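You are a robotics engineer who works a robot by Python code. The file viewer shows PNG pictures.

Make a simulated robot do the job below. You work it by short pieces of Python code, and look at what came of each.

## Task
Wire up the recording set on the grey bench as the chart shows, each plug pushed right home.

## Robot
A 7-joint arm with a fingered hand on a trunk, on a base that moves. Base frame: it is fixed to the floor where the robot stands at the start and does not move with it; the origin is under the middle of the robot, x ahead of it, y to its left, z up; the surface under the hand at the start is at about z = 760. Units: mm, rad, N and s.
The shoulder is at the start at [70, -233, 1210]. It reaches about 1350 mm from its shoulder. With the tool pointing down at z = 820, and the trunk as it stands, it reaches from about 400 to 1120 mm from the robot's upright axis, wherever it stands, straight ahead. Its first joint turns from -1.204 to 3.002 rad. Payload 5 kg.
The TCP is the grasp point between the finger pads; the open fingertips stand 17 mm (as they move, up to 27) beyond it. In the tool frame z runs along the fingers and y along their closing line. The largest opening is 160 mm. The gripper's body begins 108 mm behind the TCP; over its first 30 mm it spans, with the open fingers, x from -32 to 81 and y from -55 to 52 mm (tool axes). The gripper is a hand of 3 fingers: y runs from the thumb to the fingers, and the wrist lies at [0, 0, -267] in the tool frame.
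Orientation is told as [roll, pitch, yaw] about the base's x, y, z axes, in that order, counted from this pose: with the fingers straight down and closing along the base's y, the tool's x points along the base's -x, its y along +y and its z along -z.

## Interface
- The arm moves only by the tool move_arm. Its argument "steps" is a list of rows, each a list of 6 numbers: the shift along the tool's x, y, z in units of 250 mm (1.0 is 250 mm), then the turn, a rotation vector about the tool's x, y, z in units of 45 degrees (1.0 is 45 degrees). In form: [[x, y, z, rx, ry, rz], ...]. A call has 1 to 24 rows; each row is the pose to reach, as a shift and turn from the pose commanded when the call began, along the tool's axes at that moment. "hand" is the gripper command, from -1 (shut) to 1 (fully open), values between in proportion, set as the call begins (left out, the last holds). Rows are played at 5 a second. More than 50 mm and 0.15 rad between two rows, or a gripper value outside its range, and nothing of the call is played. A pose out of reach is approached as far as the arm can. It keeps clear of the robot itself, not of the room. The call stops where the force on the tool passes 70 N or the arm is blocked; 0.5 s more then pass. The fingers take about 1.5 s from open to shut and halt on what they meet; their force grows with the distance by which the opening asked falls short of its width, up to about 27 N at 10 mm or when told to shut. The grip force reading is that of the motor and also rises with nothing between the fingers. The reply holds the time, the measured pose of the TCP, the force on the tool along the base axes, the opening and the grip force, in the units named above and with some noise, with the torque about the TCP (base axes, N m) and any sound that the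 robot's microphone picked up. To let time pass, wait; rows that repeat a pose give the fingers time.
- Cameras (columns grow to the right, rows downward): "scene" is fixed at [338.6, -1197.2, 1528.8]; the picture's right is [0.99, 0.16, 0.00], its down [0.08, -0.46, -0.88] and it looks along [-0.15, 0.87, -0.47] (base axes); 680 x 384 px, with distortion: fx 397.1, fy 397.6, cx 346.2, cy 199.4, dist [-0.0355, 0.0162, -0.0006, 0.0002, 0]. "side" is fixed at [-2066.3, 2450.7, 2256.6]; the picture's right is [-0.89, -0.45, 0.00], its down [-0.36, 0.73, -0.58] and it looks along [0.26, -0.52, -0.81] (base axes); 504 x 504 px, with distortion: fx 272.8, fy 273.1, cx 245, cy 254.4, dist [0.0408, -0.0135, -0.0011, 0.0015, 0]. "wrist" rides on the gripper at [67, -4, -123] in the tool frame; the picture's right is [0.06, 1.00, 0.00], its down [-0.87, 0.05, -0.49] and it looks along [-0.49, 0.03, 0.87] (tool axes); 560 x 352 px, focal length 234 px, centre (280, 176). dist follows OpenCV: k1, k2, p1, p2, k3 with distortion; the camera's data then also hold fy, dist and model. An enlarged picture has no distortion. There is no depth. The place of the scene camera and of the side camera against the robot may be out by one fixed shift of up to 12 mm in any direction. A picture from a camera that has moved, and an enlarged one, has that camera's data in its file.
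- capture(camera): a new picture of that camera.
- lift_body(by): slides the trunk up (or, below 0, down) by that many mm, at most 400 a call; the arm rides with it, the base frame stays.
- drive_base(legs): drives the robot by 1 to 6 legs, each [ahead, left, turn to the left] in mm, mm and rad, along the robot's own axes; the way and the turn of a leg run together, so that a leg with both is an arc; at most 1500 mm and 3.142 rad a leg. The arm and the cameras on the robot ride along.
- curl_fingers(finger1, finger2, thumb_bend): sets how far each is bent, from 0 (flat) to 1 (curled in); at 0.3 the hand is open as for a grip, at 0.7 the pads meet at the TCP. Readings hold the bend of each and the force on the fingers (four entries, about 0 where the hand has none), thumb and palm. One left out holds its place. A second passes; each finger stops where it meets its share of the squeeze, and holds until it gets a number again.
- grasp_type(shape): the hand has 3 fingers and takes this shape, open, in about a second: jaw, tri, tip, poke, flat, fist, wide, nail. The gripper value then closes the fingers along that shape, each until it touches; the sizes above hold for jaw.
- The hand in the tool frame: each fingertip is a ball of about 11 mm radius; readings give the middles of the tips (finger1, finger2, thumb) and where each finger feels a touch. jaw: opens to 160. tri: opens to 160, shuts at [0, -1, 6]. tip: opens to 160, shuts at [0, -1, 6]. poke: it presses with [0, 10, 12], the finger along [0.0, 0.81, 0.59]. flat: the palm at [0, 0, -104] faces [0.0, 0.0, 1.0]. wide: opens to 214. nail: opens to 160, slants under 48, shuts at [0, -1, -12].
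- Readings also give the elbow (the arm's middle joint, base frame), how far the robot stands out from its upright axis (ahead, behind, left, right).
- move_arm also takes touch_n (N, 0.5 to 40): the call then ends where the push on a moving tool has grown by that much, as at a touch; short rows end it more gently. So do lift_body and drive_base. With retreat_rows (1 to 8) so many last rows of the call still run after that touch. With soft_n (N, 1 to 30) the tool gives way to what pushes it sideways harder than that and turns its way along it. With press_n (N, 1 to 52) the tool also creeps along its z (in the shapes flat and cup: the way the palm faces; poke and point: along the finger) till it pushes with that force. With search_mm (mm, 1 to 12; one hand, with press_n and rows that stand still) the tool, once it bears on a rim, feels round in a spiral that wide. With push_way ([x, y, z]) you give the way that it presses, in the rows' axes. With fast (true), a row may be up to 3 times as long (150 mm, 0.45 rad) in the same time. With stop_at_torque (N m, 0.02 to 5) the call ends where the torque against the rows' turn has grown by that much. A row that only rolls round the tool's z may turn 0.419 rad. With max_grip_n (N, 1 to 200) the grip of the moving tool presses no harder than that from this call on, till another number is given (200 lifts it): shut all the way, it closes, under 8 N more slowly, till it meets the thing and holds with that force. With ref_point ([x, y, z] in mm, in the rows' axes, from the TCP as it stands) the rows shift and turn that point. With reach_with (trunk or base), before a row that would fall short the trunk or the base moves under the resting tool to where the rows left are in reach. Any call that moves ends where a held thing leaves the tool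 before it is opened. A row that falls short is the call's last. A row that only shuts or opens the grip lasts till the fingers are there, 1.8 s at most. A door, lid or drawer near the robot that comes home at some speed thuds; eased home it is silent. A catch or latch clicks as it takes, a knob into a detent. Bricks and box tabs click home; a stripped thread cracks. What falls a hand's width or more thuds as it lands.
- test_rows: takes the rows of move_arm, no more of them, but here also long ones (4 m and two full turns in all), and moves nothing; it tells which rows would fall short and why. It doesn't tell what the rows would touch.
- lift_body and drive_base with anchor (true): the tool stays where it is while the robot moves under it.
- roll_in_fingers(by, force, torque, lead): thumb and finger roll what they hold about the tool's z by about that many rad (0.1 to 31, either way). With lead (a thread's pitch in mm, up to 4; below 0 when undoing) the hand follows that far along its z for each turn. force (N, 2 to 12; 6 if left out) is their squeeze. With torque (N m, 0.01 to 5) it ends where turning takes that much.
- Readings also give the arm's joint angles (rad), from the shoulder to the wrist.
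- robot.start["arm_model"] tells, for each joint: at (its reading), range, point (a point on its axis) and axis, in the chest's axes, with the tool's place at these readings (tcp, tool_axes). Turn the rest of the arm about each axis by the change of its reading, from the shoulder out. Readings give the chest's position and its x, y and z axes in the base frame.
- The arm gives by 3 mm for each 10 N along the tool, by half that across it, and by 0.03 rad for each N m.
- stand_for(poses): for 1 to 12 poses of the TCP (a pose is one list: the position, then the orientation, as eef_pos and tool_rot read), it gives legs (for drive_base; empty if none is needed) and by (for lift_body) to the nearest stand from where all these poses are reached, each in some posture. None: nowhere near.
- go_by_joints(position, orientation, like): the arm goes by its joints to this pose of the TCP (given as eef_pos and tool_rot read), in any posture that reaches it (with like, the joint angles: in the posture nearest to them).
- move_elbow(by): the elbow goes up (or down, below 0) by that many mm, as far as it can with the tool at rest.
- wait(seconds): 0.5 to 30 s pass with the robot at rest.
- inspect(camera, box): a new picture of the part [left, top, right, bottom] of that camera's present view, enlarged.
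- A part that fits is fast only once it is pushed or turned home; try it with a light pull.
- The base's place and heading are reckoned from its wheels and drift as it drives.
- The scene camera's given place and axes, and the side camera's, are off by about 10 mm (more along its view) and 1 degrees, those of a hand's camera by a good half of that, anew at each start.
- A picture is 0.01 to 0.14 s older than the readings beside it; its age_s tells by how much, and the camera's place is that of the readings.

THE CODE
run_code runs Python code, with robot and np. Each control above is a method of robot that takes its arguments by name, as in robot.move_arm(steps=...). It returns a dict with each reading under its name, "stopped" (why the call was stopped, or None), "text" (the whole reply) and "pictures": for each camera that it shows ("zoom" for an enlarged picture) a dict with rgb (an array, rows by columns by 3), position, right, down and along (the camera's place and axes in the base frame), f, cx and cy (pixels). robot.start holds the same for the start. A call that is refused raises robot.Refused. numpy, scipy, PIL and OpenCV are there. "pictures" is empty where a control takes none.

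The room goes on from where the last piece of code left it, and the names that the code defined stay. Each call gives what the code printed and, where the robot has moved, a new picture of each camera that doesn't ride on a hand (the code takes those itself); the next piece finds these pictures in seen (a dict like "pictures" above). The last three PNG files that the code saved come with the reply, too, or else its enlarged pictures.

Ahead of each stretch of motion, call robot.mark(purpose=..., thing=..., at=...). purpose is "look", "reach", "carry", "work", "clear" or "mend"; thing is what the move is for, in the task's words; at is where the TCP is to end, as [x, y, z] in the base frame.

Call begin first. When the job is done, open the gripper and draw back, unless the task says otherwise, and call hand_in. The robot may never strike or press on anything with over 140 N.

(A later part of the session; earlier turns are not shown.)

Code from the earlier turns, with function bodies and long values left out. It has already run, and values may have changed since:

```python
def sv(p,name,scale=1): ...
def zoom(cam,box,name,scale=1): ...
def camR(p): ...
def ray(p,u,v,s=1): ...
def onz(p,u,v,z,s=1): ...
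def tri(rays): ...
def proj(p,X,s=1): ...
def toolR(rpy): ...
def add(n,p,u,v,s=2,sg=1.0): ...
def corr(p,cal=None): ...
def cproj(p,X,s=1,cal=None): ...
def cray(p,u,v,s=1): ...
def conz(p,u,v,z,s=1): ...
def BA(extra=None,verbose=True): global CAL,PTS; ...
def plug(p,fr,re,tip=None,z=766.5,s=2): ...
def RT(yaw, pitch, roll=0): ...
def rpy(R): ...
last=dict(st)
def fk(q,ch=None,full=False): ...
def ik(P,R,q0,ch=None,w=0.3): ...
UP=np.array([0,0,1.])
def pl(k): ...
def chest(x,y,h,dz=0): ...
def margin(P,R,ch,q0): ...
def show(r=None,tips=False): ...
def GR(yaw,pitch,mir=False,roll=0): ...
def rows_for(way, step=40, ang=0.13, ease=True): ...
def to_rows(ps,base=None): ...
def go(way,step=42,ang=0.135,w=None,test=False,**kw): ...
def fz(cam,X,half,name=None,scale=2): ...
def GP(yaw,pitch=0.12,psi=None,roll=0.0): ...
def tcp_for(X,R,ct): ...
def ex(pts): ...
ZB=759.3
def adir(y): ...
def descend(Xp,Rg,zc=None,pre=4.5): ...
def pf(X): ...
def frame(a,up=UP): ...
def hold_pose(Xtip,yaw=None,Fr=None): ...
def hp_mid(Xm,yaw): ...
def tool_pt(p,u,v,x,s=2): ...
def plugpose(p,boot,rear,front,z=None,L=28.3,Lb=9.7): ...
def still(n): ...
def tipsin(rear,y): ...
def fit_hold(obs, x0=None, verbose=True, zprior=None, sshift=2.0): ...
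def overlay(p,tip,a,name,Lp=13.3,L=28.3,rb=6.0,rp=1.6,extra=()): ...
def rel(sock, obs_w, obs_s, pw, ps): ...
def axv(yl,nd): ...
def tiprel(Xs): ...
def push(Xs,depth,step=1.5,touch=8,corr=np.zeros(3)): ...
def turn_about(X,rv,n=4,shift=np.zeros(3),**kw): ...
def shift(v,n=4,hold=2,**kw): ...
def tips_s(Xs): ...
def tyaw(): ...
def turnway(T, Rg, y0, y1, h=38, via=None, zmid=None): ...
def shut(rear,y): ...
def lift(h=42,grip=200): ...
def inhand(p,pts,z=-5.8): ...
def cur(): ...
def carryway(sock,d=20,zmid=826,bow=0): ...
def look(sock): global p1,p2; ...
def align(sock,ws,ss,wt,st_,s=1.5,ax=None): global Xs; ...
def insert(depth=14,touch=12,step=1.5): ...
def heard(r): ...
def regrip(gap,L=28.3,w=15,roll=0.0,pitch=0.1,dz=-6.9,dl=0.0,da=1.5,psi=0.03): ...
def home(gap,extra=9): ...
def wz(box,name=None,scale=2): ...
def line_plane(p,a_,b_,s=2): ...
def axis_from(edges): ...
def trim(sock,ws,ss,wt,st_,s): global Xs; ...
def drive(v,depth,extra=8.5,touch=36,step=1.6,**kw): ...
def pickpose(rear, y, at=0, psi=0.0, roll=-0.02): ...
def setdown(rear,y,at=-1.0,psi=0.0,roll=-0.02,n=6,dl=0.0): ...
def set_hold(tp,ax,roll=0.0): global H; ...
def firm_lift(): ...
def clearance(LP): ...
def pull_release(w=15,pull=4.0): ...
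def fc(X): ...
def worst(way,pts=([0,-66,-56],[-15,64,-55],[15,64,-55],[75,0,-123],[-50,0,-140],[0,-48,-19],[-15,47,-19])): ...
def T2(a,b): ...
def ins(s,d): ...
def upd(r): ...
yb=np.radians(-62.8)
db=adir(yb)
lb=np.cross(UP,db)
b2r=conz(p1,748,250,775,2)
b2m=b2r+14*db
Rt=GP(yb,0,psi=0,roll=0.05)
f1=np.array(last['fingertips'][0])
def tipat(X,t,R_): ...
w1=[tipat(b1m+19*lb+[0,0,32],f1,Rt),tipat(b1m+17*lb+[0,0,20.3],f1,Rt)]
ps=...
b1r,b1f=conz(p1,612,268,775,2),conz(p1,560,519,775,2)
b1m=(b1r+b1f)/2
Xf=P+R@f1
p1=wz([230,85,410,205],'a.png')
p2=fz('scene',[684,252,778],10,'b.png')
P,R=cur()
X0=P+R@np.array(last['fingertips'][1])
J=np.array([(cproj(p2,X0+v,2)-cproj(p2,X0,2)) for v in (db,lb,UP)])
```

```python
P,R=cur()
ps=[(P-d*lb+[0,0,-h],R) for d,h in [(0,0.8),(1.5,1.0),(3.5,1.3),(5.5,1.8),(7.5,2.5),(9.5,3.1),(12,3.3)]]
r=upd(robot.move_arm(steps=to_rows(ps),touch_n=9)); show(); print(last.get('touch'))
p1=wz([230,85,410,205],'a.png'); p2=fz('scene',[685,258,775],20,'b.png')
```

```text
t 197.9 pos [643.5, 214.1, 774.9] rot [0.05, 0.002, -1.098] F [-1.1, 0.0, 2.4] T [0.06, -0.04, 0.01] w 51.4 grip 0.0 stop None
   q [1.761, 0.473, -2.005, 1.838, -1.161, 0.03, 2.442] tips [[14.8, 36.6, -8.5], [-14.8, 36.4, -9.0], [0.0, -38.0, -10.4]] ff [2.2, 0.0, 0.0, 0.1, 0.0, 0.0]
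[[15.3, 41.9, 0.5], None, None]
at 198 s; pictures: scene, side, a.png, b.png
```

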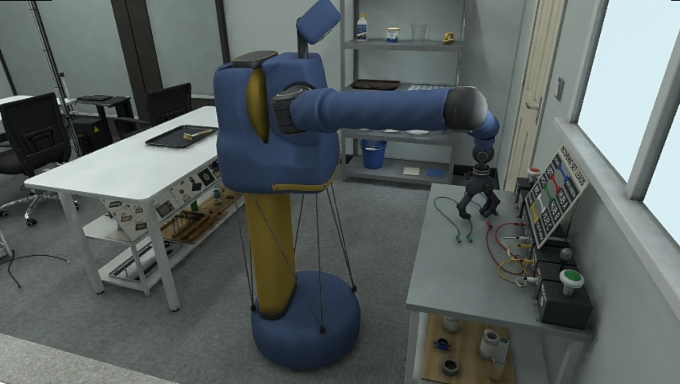

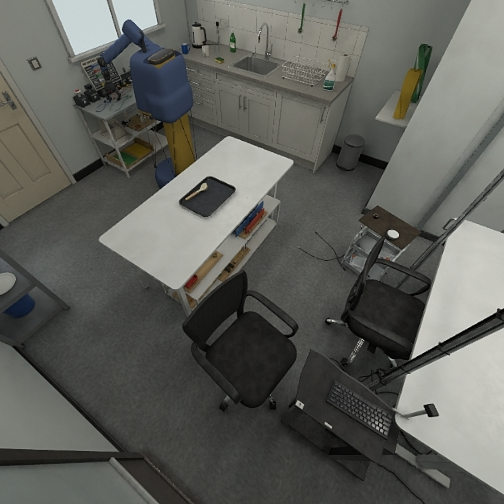

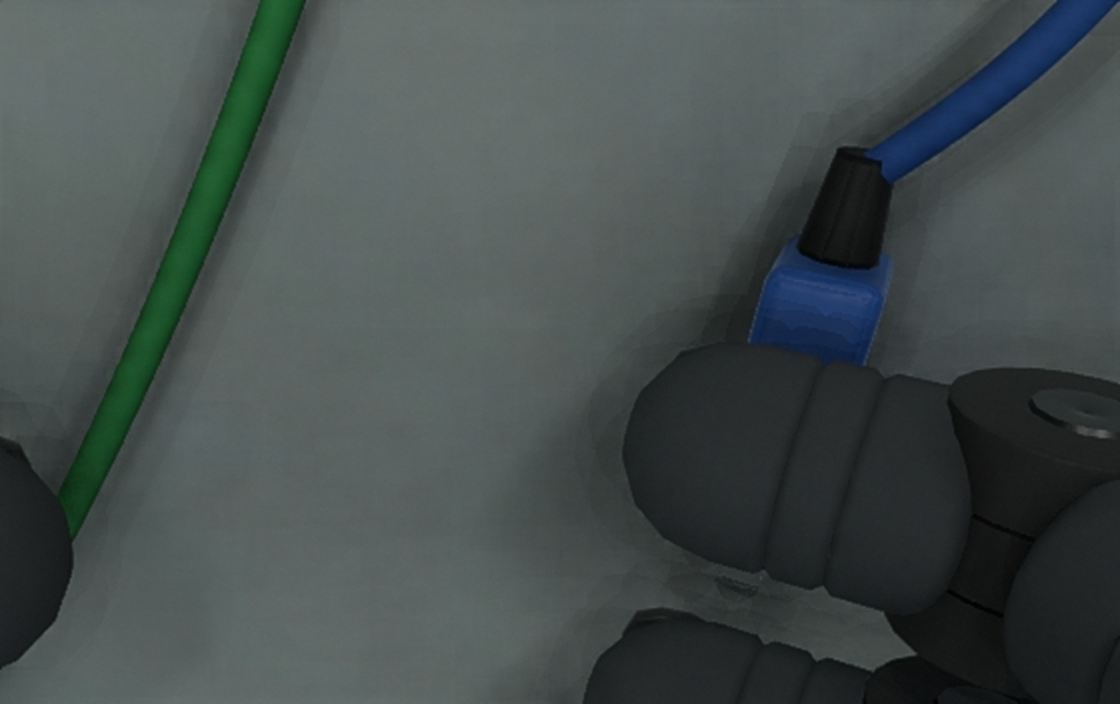

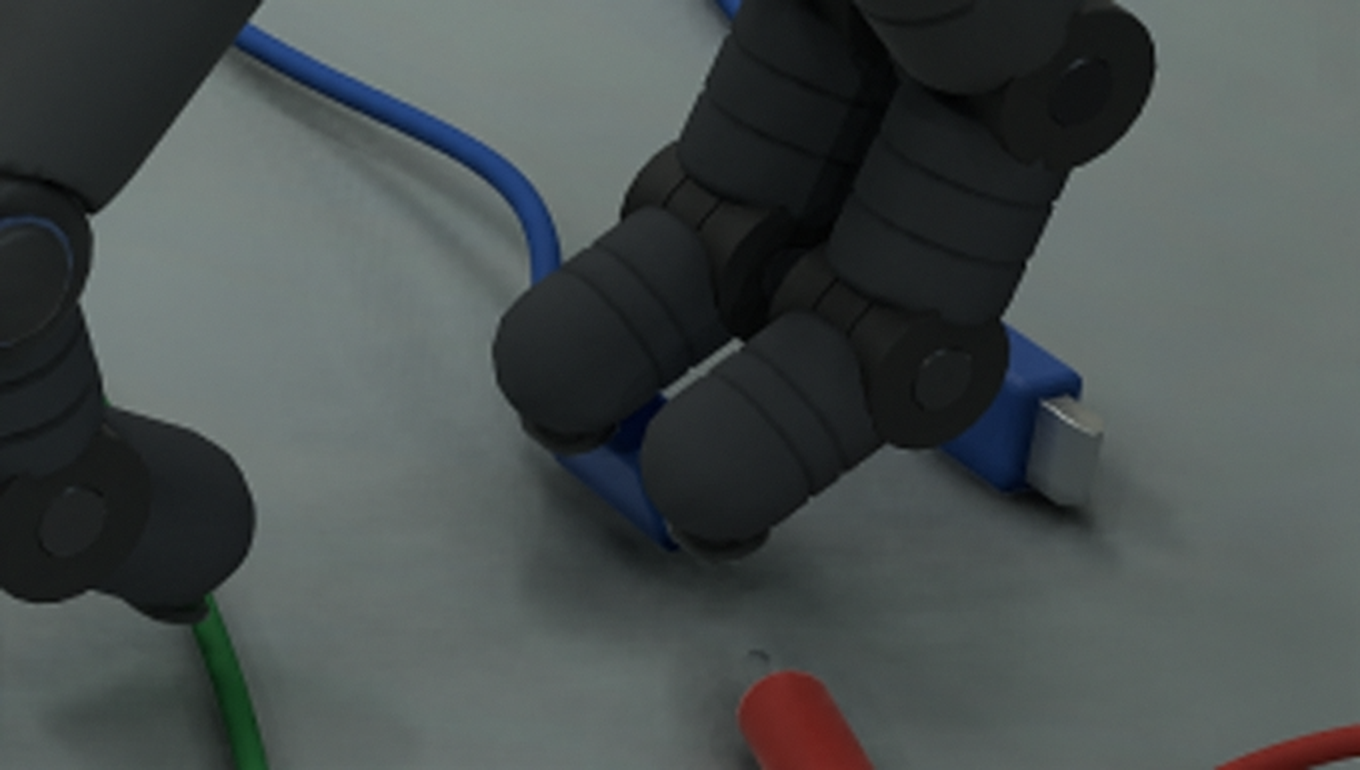

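```python
P,R=cur()
ps=[(P-d*lb+[0,0,-h],R) for d,h in [(2,0),(4,0.0),(6,0.2),(8,0.6),(10,1.2),(12,1.8)]]
r=upd(robot.move_arm(steps=to_rows(ps),touch_n=9)); show(); print(last.get('touch'))
p1=wz([230,85,410,205],'a.png'); p2=fz('scene',[680,255,775],20,'b.png')
```

```text
t 199.6 pos [633.0, 208.2, 771.6] rot [0.049, 0.0, -1.097] F [0.4, -0.6, 0.4] T [0.01, 0.01, 0.01] w 52.2 grip 0.0 stop None
   q [1.759, 0.489, -2.005, 1.864, -1.164, 0.019, 2.45] tips [[14.6, 37.2, -9.5], [-14.8, 36.4, -9.0], [0.0, -38.0, -10.4]] ff [0.0, 0.0, 0.1, 0.0, 0.0, 0.0]
None
at 200 s; pictures: scene, side, a.png, b.png
```

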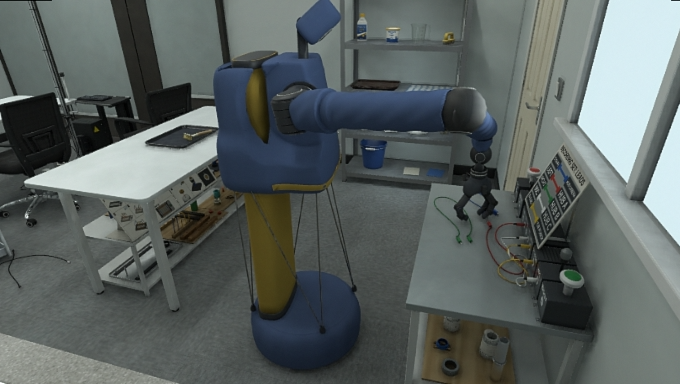

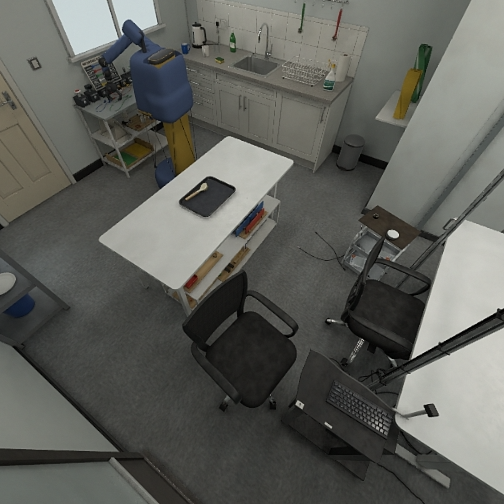

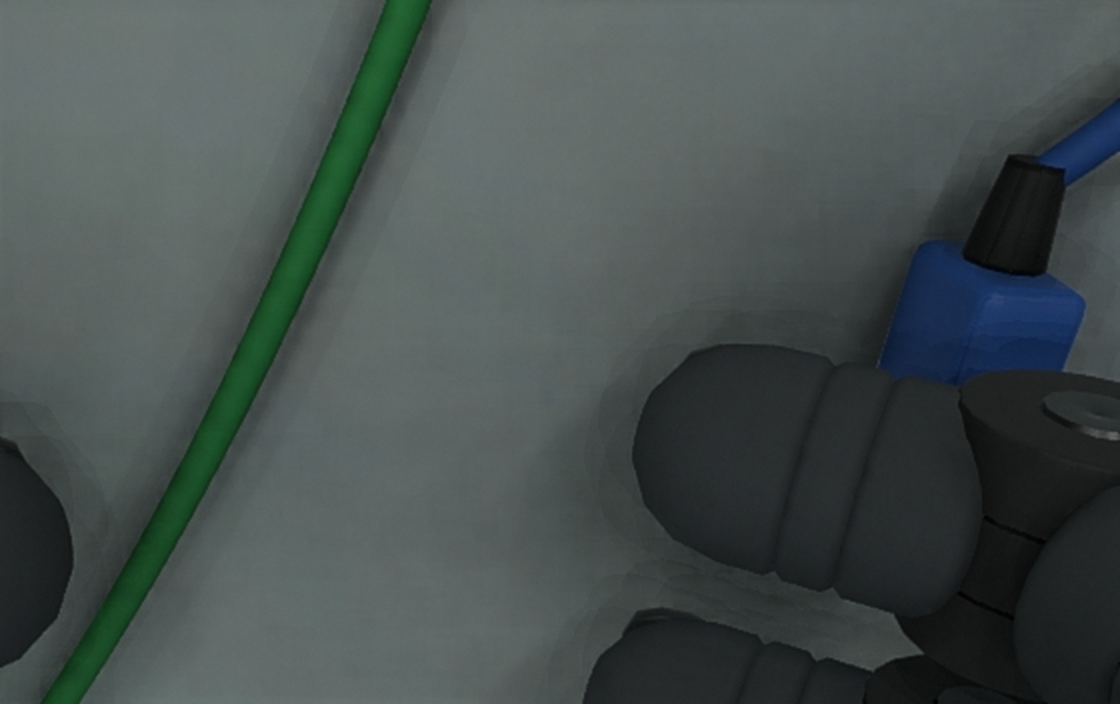

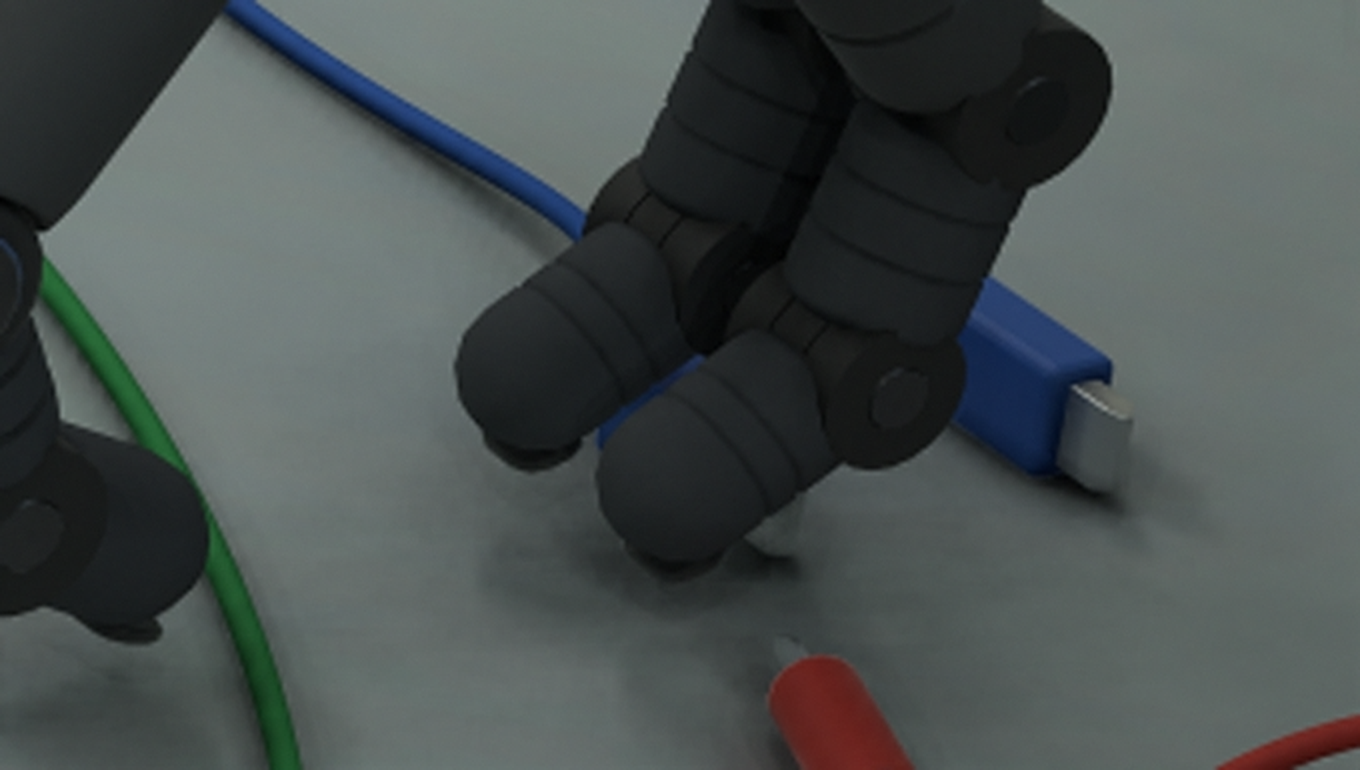

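```python
Rw=GP(yb,0,psi=0,roll=-0.02); fw=np.array([15,91,6.])
P,R=cur(); Tw=tipat(b2m+2.5*lb+[0,0,38],fw,Rw)
print(P,Tw[0])
robot.mark(purpose='mend',thing='tip the blue plug flat',at=list(Tw[0]))
go([(P+[0,0,16],R)],step=9)
P,R=cur()
ps=[(P+(Tw[0]-P)*s+[0,0,6*np.sin(np.pi*s)],Rw) for s in (0.15,0.35,0.55,0.75,0.92,1)]
upd(robot.move_arm(steps=to_rows(ps),hand=1.0)); show()
p1=wz(None,'a.png'); p2=fz('scene',[720,272,785],20,'b.png')
```

```text
[632.15 212.67 772.03] [653.44 222.7  805.12]
t 200.6 pos [634.0, 209.3, 787.8] rot [0.048, 0.002, -1.097] F [0.1, 0.2, -0.9] T [-0.04, 0.01, 0.01] w 52.2 grip 0.1 stop None
   q [1.775, 0.492, -1.993, 1.871, -1.18, 0.037, 2.456] tips [[14.6, 37.2, -9.5], [-14.8, 36.4, -9.0], [0.0, -38.0, -10.4]] ff [0.0, 0.0, 0.1, 0.0, 0.1, 0.0]
t 202.1 pos [653.8, 218.1, 806.4] rot [-0.02, -0.003, -1.098] F [0.7, -0.5, -0.2] T [0.0, 0.02, 0.02] w 159.9 grip 0.1 stop None
   q [1.801, 0.433, -1.995, 1.775, -1.229, 0.147, 2.419] tips [[15.3, 91.4, 5.5], [-15.4, 91.3, 7.2], [0.4, -91.7, 4.4]] ff [0.0, 0.0, 0.0, 0.0, 0.1, 0.0]
at 202 s; pictures: scene, side, a.png, b.png
```

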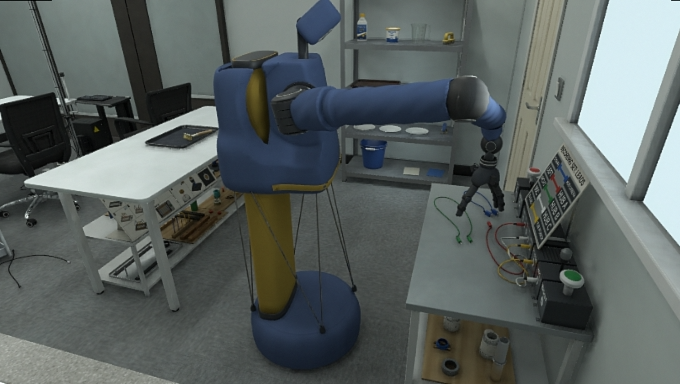

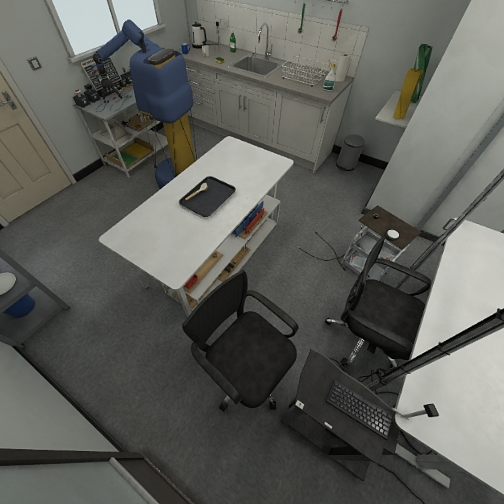

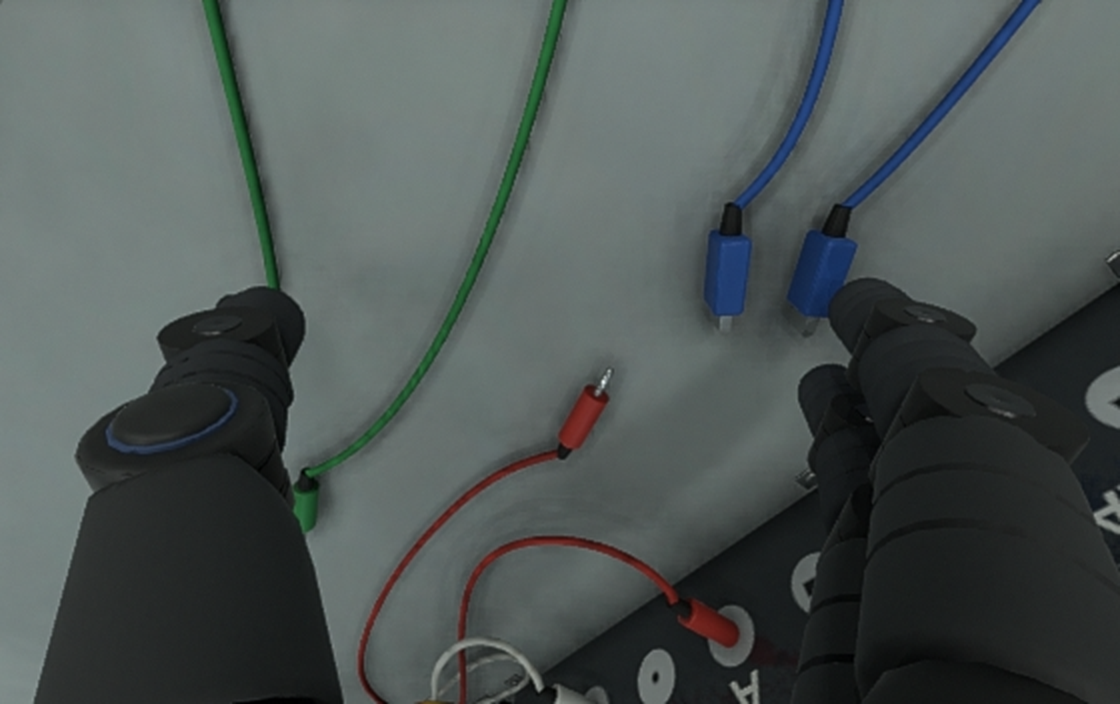

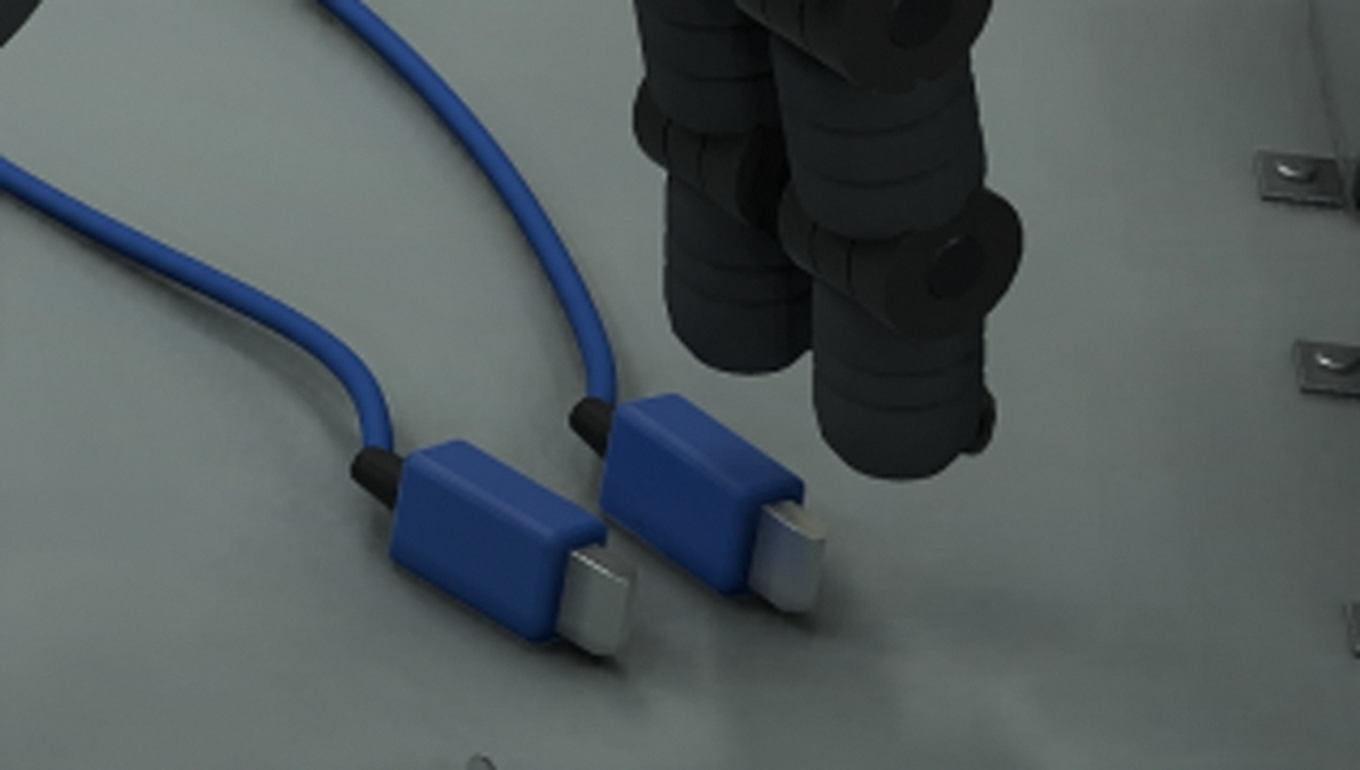

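```python
p1=wz([335,90,465,180],'a.png')
P,R=cur(); f1=np.array(last['fingertips'][0]); Xf=P+R@f1; print(Xf, cproj(p1,Xf,2),cproj(p2,Xf,2), cproj(p1,b2m+[0,0,16],2),cproj(p2,b2m+[0,0,16],2))
```

```text
[726.17 277.56 799.13] [836.56 514.03] [746.95 292.83] [667.9  406.41] [710.04 455.65]
at 202 s; pictures: a.png
```

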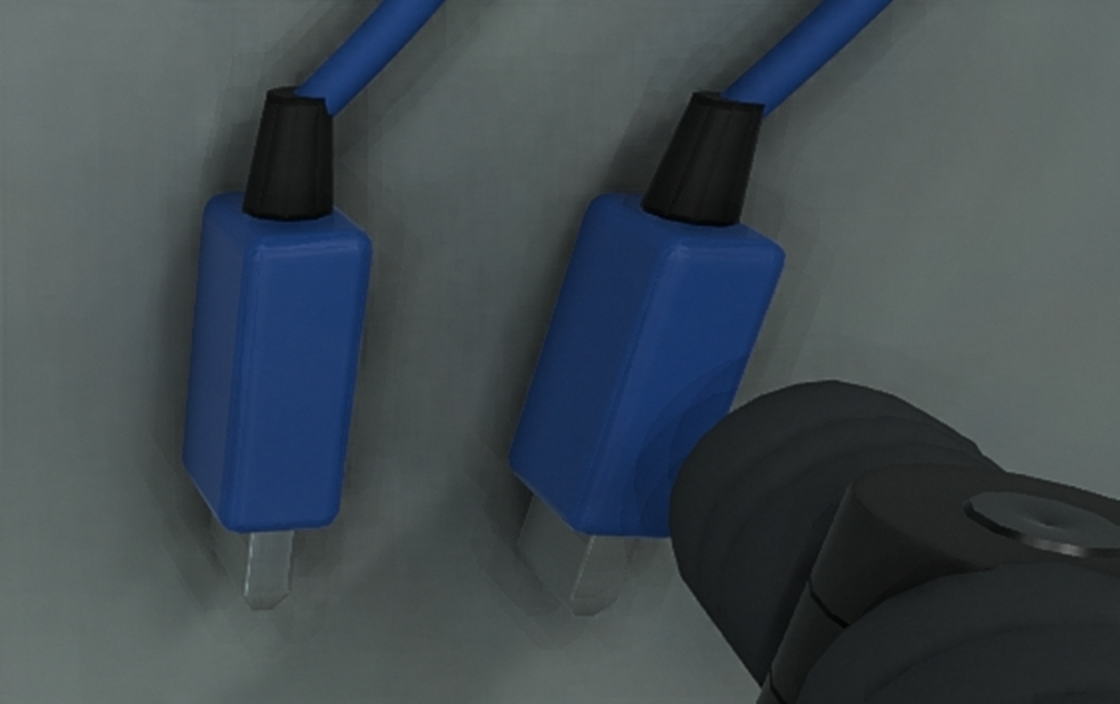

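```python
b2r,b2f=conz(p1,727,250,775,2),conz(p1,628,536,775,2); b1r,b1f=conz(p1,310,243,775,2),conz(p1,281,528,775,2); print(b2r,b2f,b1r,b1f)
b2m=(b2r+b2f)/2; b2m[2]=ZB
def fing(m):
    P,R=cur(); Xf=P+R@np.array(last['fingertips'][0]); print('finger (left,along,height)',np.array([(Xf-m)@lb,(Xf-m)@db,Xf[2]-ZB]),last.get('touch'))
fing(b2m); P,R=cur()
go([tipat(b2m+2.5*lb-1.5*db+[0,0,29],f1,R)],step=6); fing(b2m)
r=shift([0,0,-5.4],n=9,hold=0,touch_n=1.8); fing(b2m)
p2=fz('scene',[728,280,780],20,'b.png'); p1=wz([335,90,465,180],'a.png')
```

```text
[719.06 289.08 775.  ] [731.77 265.48 775.  ] [688.51 271.38 775.  ] [704.08 249.63 775.  ]
finger (left,along,height) [ 0.8   0.1  39.83] None
t 202.8 pos [655.2, 220.0, 795.0] rot [-0.02, -0.003, -1.098] F [-0.1, -0.2, 0.3] T [0.02, 0.03, -0.03] w 159.9 grip 0.1 stop None
   q [1.785, 0.426, -1.997, 1.766, -1.222, 0.134, 2.419] tips [[15.3, 91.4, 5.5], [-15.4, 91.3, 7.2], [0.4, -91.7, 4.4]] ff [0.4, 0.1, 0.0, 0.0, 0.0, 0.0]
finger (left,along,height) [ 2.79 -1.51 28.41] [[14.8, 91.0, 15.8], None, None]
t 204.5 pos [656.4, 220.8, 793.6] rot [-0.015, -0.003, -1.096] F [-0.4, -0.6, 2.4] T [0.09, -0.11, -0.02] w 159.8 grip 0.0 stop stopped in row 6: the force on the tool changed by as much as was asked; the commanded pose now lies on the row's line, as far along as the tool got
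   q [1.782, 0.428, -1.997, 1.765, -1.216, 0.127, 2.417] tips [[15.3, 91.4, 5.5], [-15.4, 91.3, 7.2], [0.4, -91.7, 4.4]] ff [1.6, 0.0, 0.0, 0.1, 0.0, 0.1]
[]
finger (left,along,height) [ 4.48 -1.79 27.75] [[15.0, 90.6, 15.0], None, None]
at 205 s; pictures: scene, side, b.png, a.png
```

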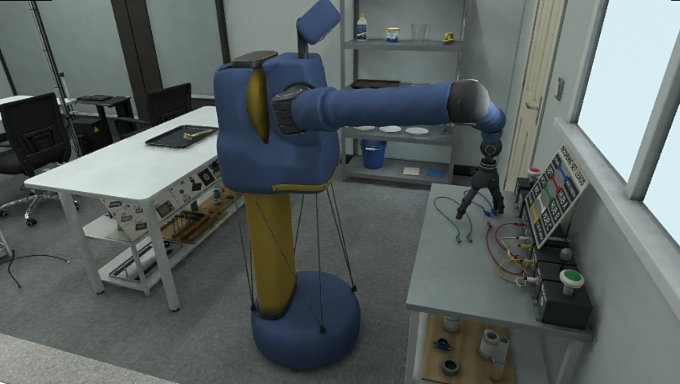

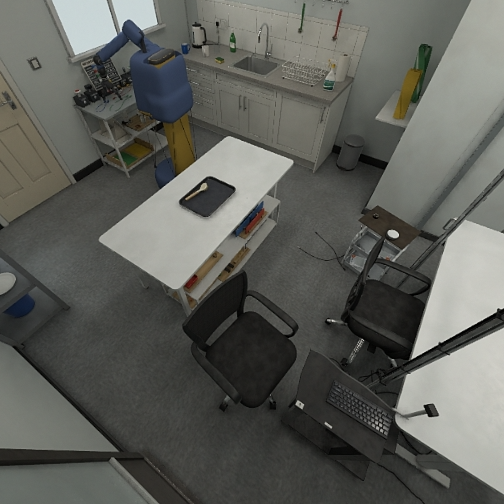

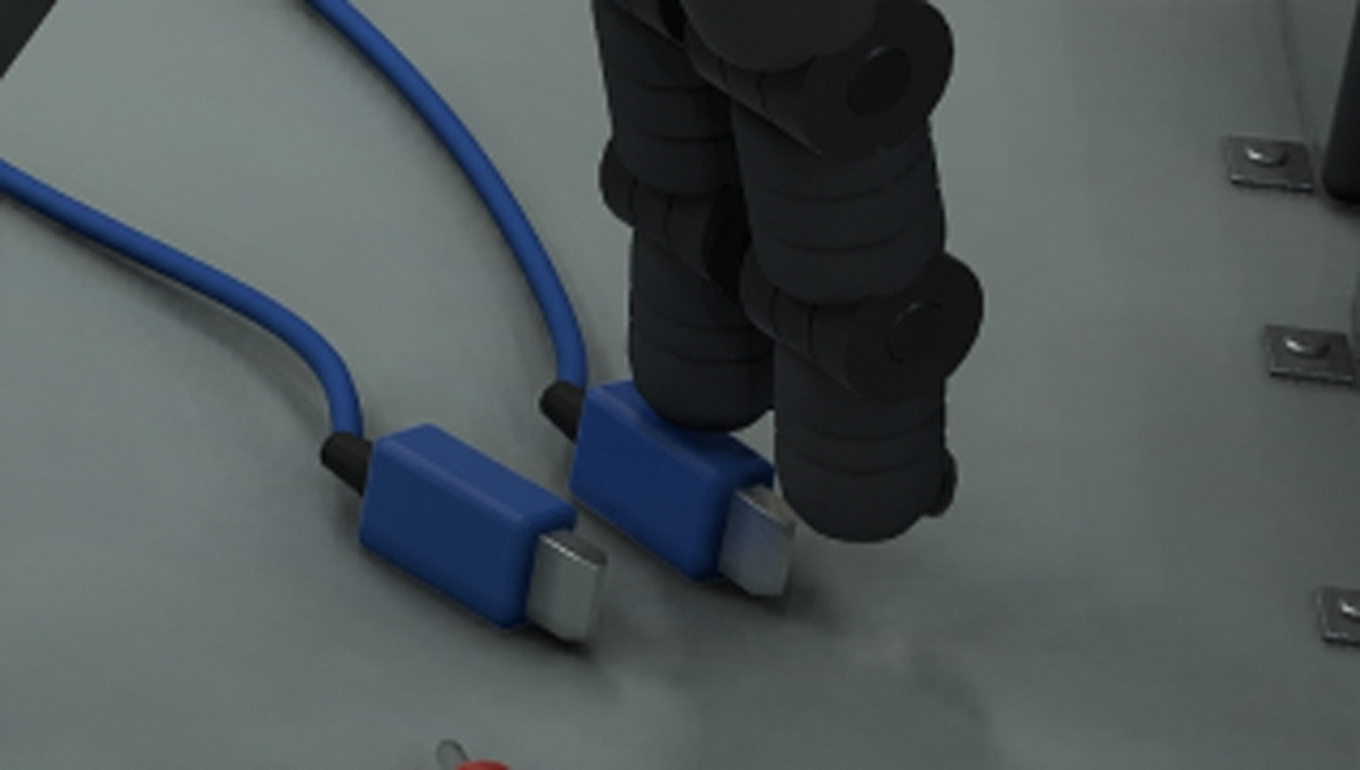

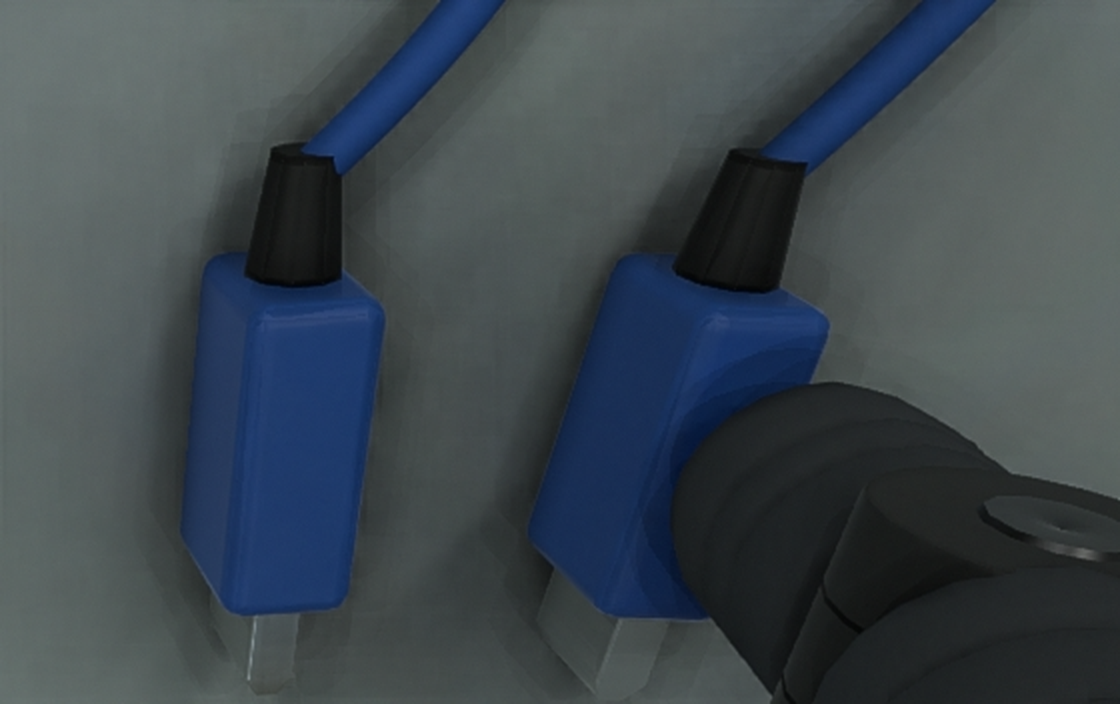

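```python
def rollover(path):
    P,R=cur()
    ps=[(P+d*lb+[0,0,h],R) for d,h in path]
    r=upd(robot.move_arm(steps=to_rows(ps),touch_n=9)); show(); return r
r=rollover([(2,0.1),(4.5,0.3),(7,0.4),(9.5,0.3),(12,-0.2),(14.5,-1.0),(17,-2.2),(19,-3.8)]); fing(b2m)
p2=fz('scene',[733,282,775],20,'b.png'); p1=wz([315,90,465,190],'a.png')
```

```text
t 206.5 pos [672.1, 229.2, 789.3] rot [-0.019, -0.003, -1.098] F [1.7, -0.7, 0.1] T [-0.01, -0.01, 0.0] w 159.7 grip 0.1 stop None
   q [1.772, 0.401, -1.995, 1.71, -1.22, 0.141, 2.391] tips [[15.3, 91.4, 5.5], [-15.4, 91.3, 7.2], [0.4, -91.7, 4.4]] ff [0.0, 0.0, 0.1, 0.0, 0.0, 0.0]
finger (left,along,height) [22.41 -1.64 22.93] None
at 207 s; pictures: scene, side, b.png, a.png
```

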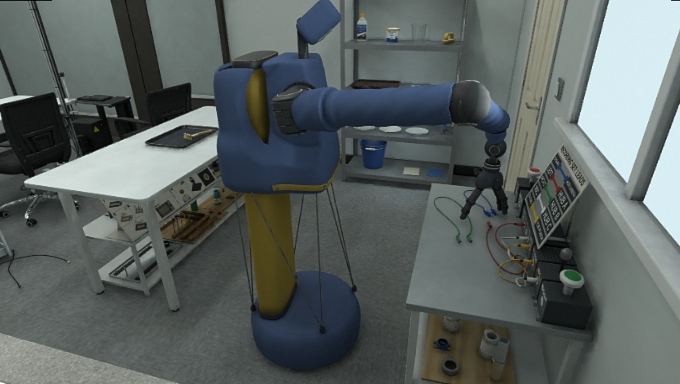

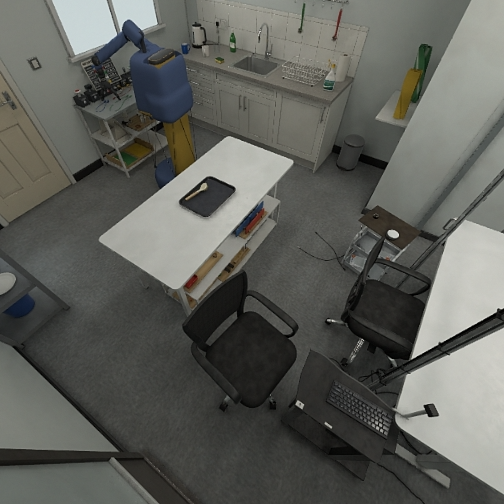

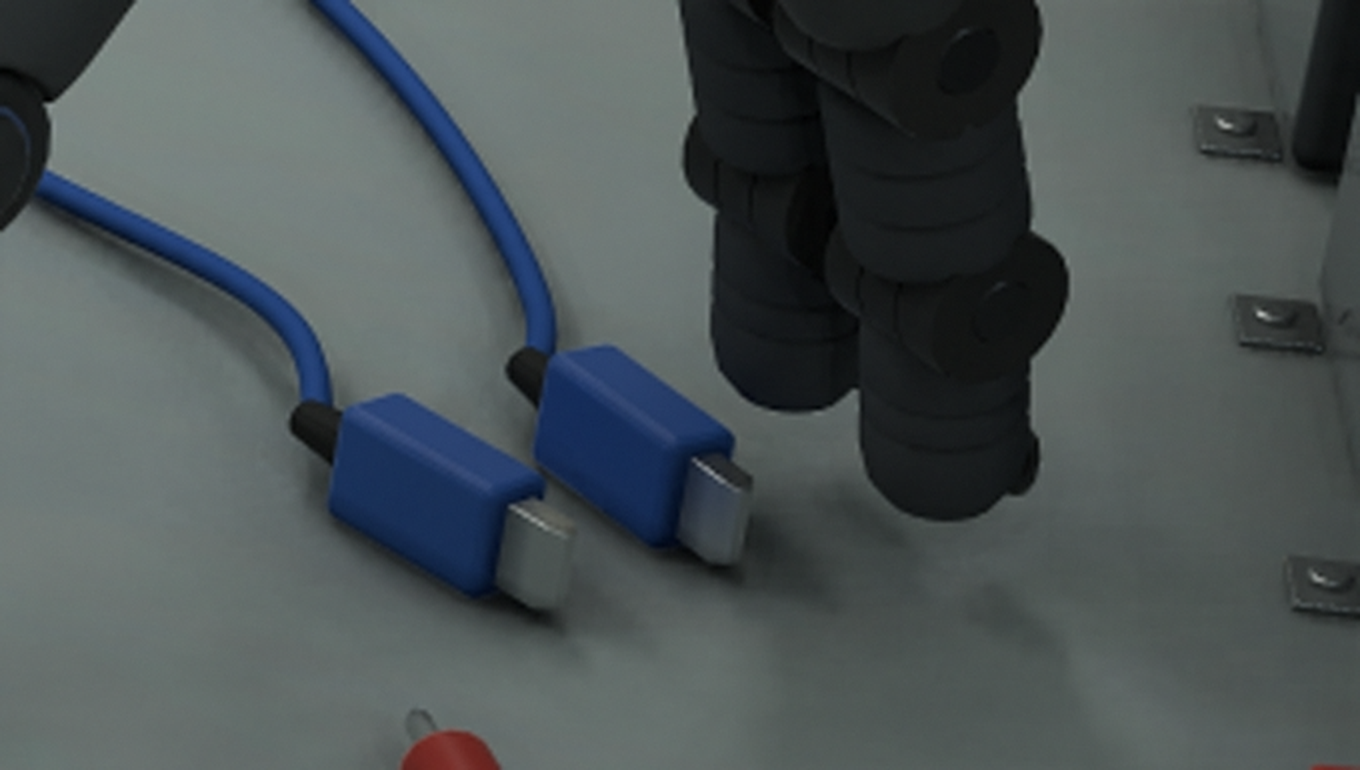

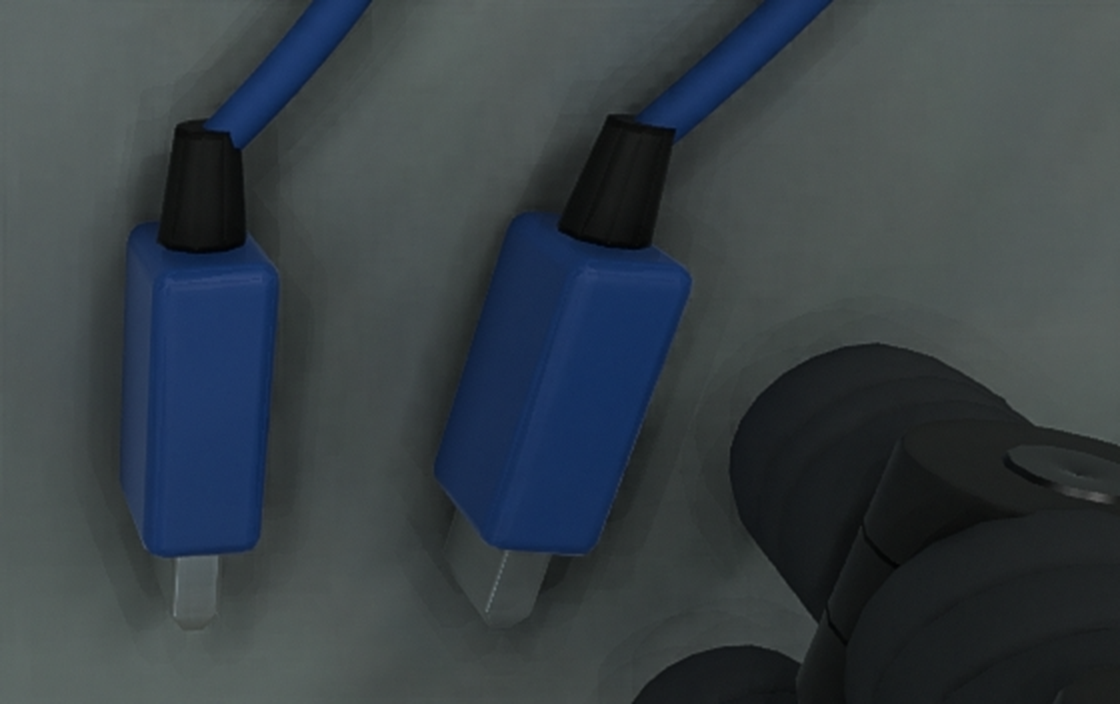

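```python
b2r,b2f=conz(p1,636,276,775,2),conz(p1,538,551,775,2); print(b2r,b2f)
b2m=(b2r+b2f)/2; b2m[2]=ZB; fing(b2m); P,R=cur()
go([tipat(b2m+15*lb-1.5*db+[0,0,28.5],f1,R),tipat(b2m+7*lb-1.5*db+[0,0,31],f1,R),tipat(b2m+1.3*lb-1.5*db+[0,0,28.6],f1,R)],step=7); fing(b2m)
DW=[float(v) for v in cur()[1].T@-UP]
upd(robot.move_arm(steps=still(4),press_n=3,push_way=DW)); show(); fing(b2m)
def dragp(d,n,f=3):
    P,R=cur(); r=upd(robot.move_arm(steps=to_rows([(P+np.array(d)*i/n,R) for i in range(1,n+1)]),press_n=f,push_way=DW)); show(); return r
dragp(9*lb,5); fing(b2m)
p2=fz('scene',[733,282,775],20,'b.png'); p1=wz([315,90,465,190],'a.png')
```

```text
[719.28 290.17 775.  ] [730.82 266.15 775.  ]
finger (left,along,height) [22.32 -0.69 22.93] None
t 207.6 pos [654.2, 220.4, 796.4] rot [-0.015, -0.004, -1.096] F [0.1, 0.5, 0.2] T [0.0, -0.03, 0.02] w 159.7 grip 0.1 stop None
   q [1.778, 0.433, -1.986, 1.772, -1.229, 0.126, 2.419] tips [[15.3, 91.4, 5.5], [-15.4, 91.3, 7.2], [0.4, -91.7, 4.4]] ff [0.0, 0.0, 0.0, 0.0, 0.0, 0.1]
finger (left,along,height) [ 1.6  -0.65 29.46] None
t 208.6 pos [652.7, 219.5, 792.9] rot [-0.013, -0.004, -1.096] F [-0.5, -0.1, 2.3] T [0.12, -0.18, -0.01] w 159.7 grip 0.1 stop None
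   q [1.775, 0.433, -1.986, 1.772, -1.225, 0.12, 2.419] tips [[15.3, 91.4, 5.5], [-15.4, 91.3, 7.2], [0.4, -91.7, 4.4]] ff [1.8, 0.0, 0.1, 0.1, 0.0, 0.0]
finger (left,along,height) [ 0.76 -0.79 26.7 ] [[14.9, 90.7, 15.9], None, None]
t 210.0 pos [661.3, 224.0, 794.8] rot [-0.009, -0.002, -1.097] F [0.3, -0.2, 3.1] T [0.14, -0.15, -0.05] w 159.6 grip 0.1 stop None
   q [1.773, 0.422, -1.984, 1.749, -1.227, 0.126, 2.409] tips [[15.0, 89.5, 6.3], [-15.4, 91.3, 7.2], [0.4, -91.7, 4.4]] ff [2.3, 0.0, 0.0, 0.1, 0.1, 0.0]
finger (left,along,height) [ 8.61 -0.73 27.57] [[15.3, 86.6, 14.9], None, None]
at 210 s; pictures: scene, side, b.png, a.png
```

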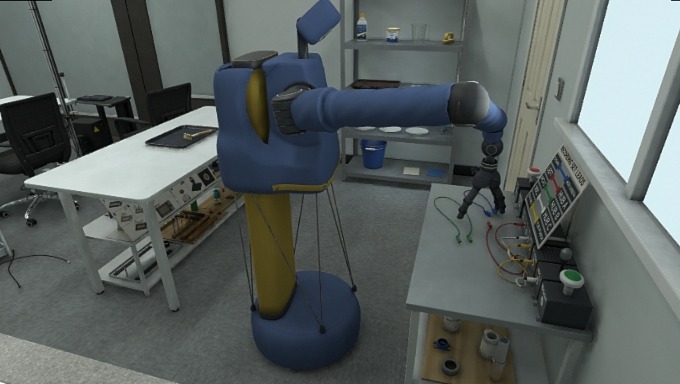

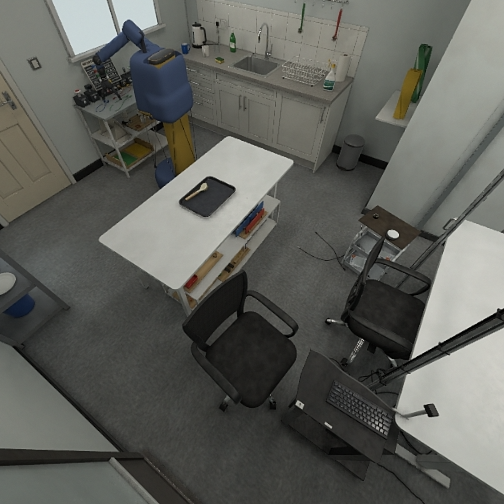

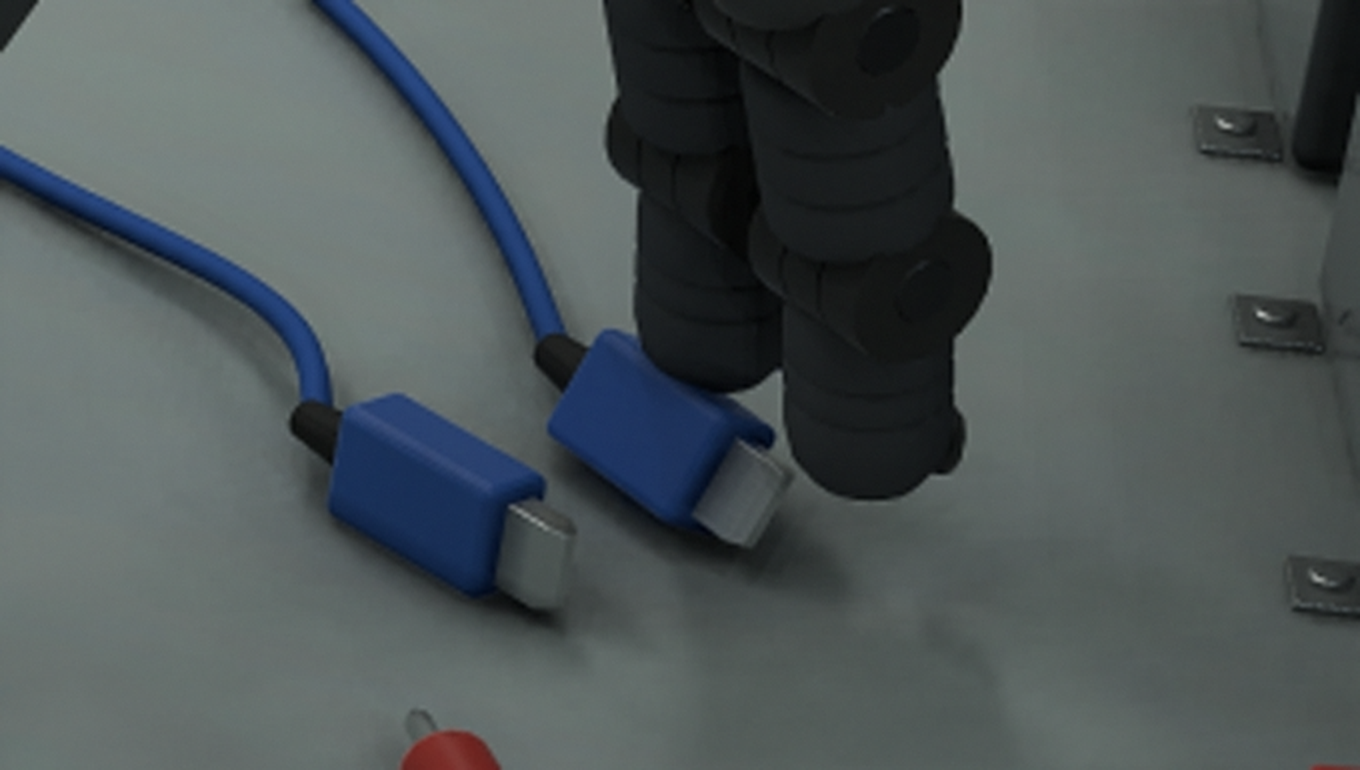

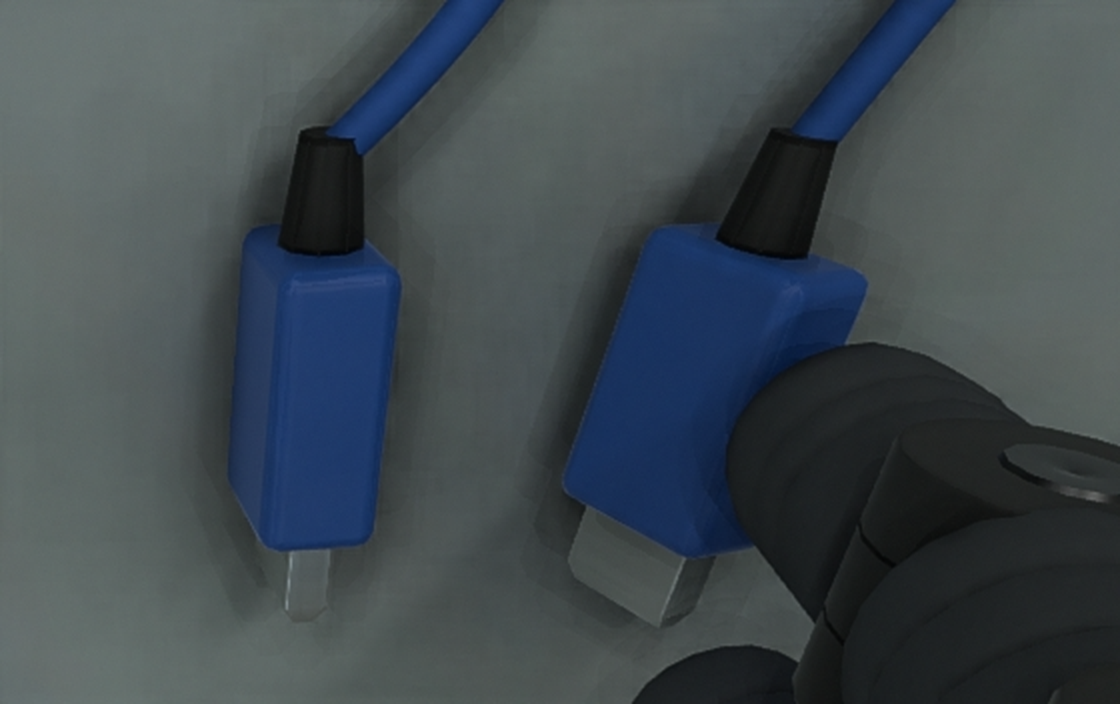

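```python
dragp(7*lb,6); fing(b2m)
p2=fz('scene',[733,282,775],20,'b.png'); p1=wz([315,90,465,190],'a.png')
```

```text
t 212.1 pos [667.7, 225.1, 791.8] rot [-0.015, -0.005, -1.098] F [-0.7, 0.6, 0.9] T [0.03, -0.07, 0.01] w 159.6 grip 0.0 stop None
   q [1.768, 0.412, -1.984, 1.726, -1.23, 0.133, 2.396] tips [[15.0, 89.5, 6.3], [-15.4, 91.3, 7.2], [0.4, -91.7, 4.4]] ff [0.7, 0.0, 0.1, 0.0, 0.1, 0.0]
finger (left,along,height) [14.88  0.46 24.96] [[15.1, 84.1, 15.5], None, None]
at 212 s; pictures: scene, side, b.png, a.png
```

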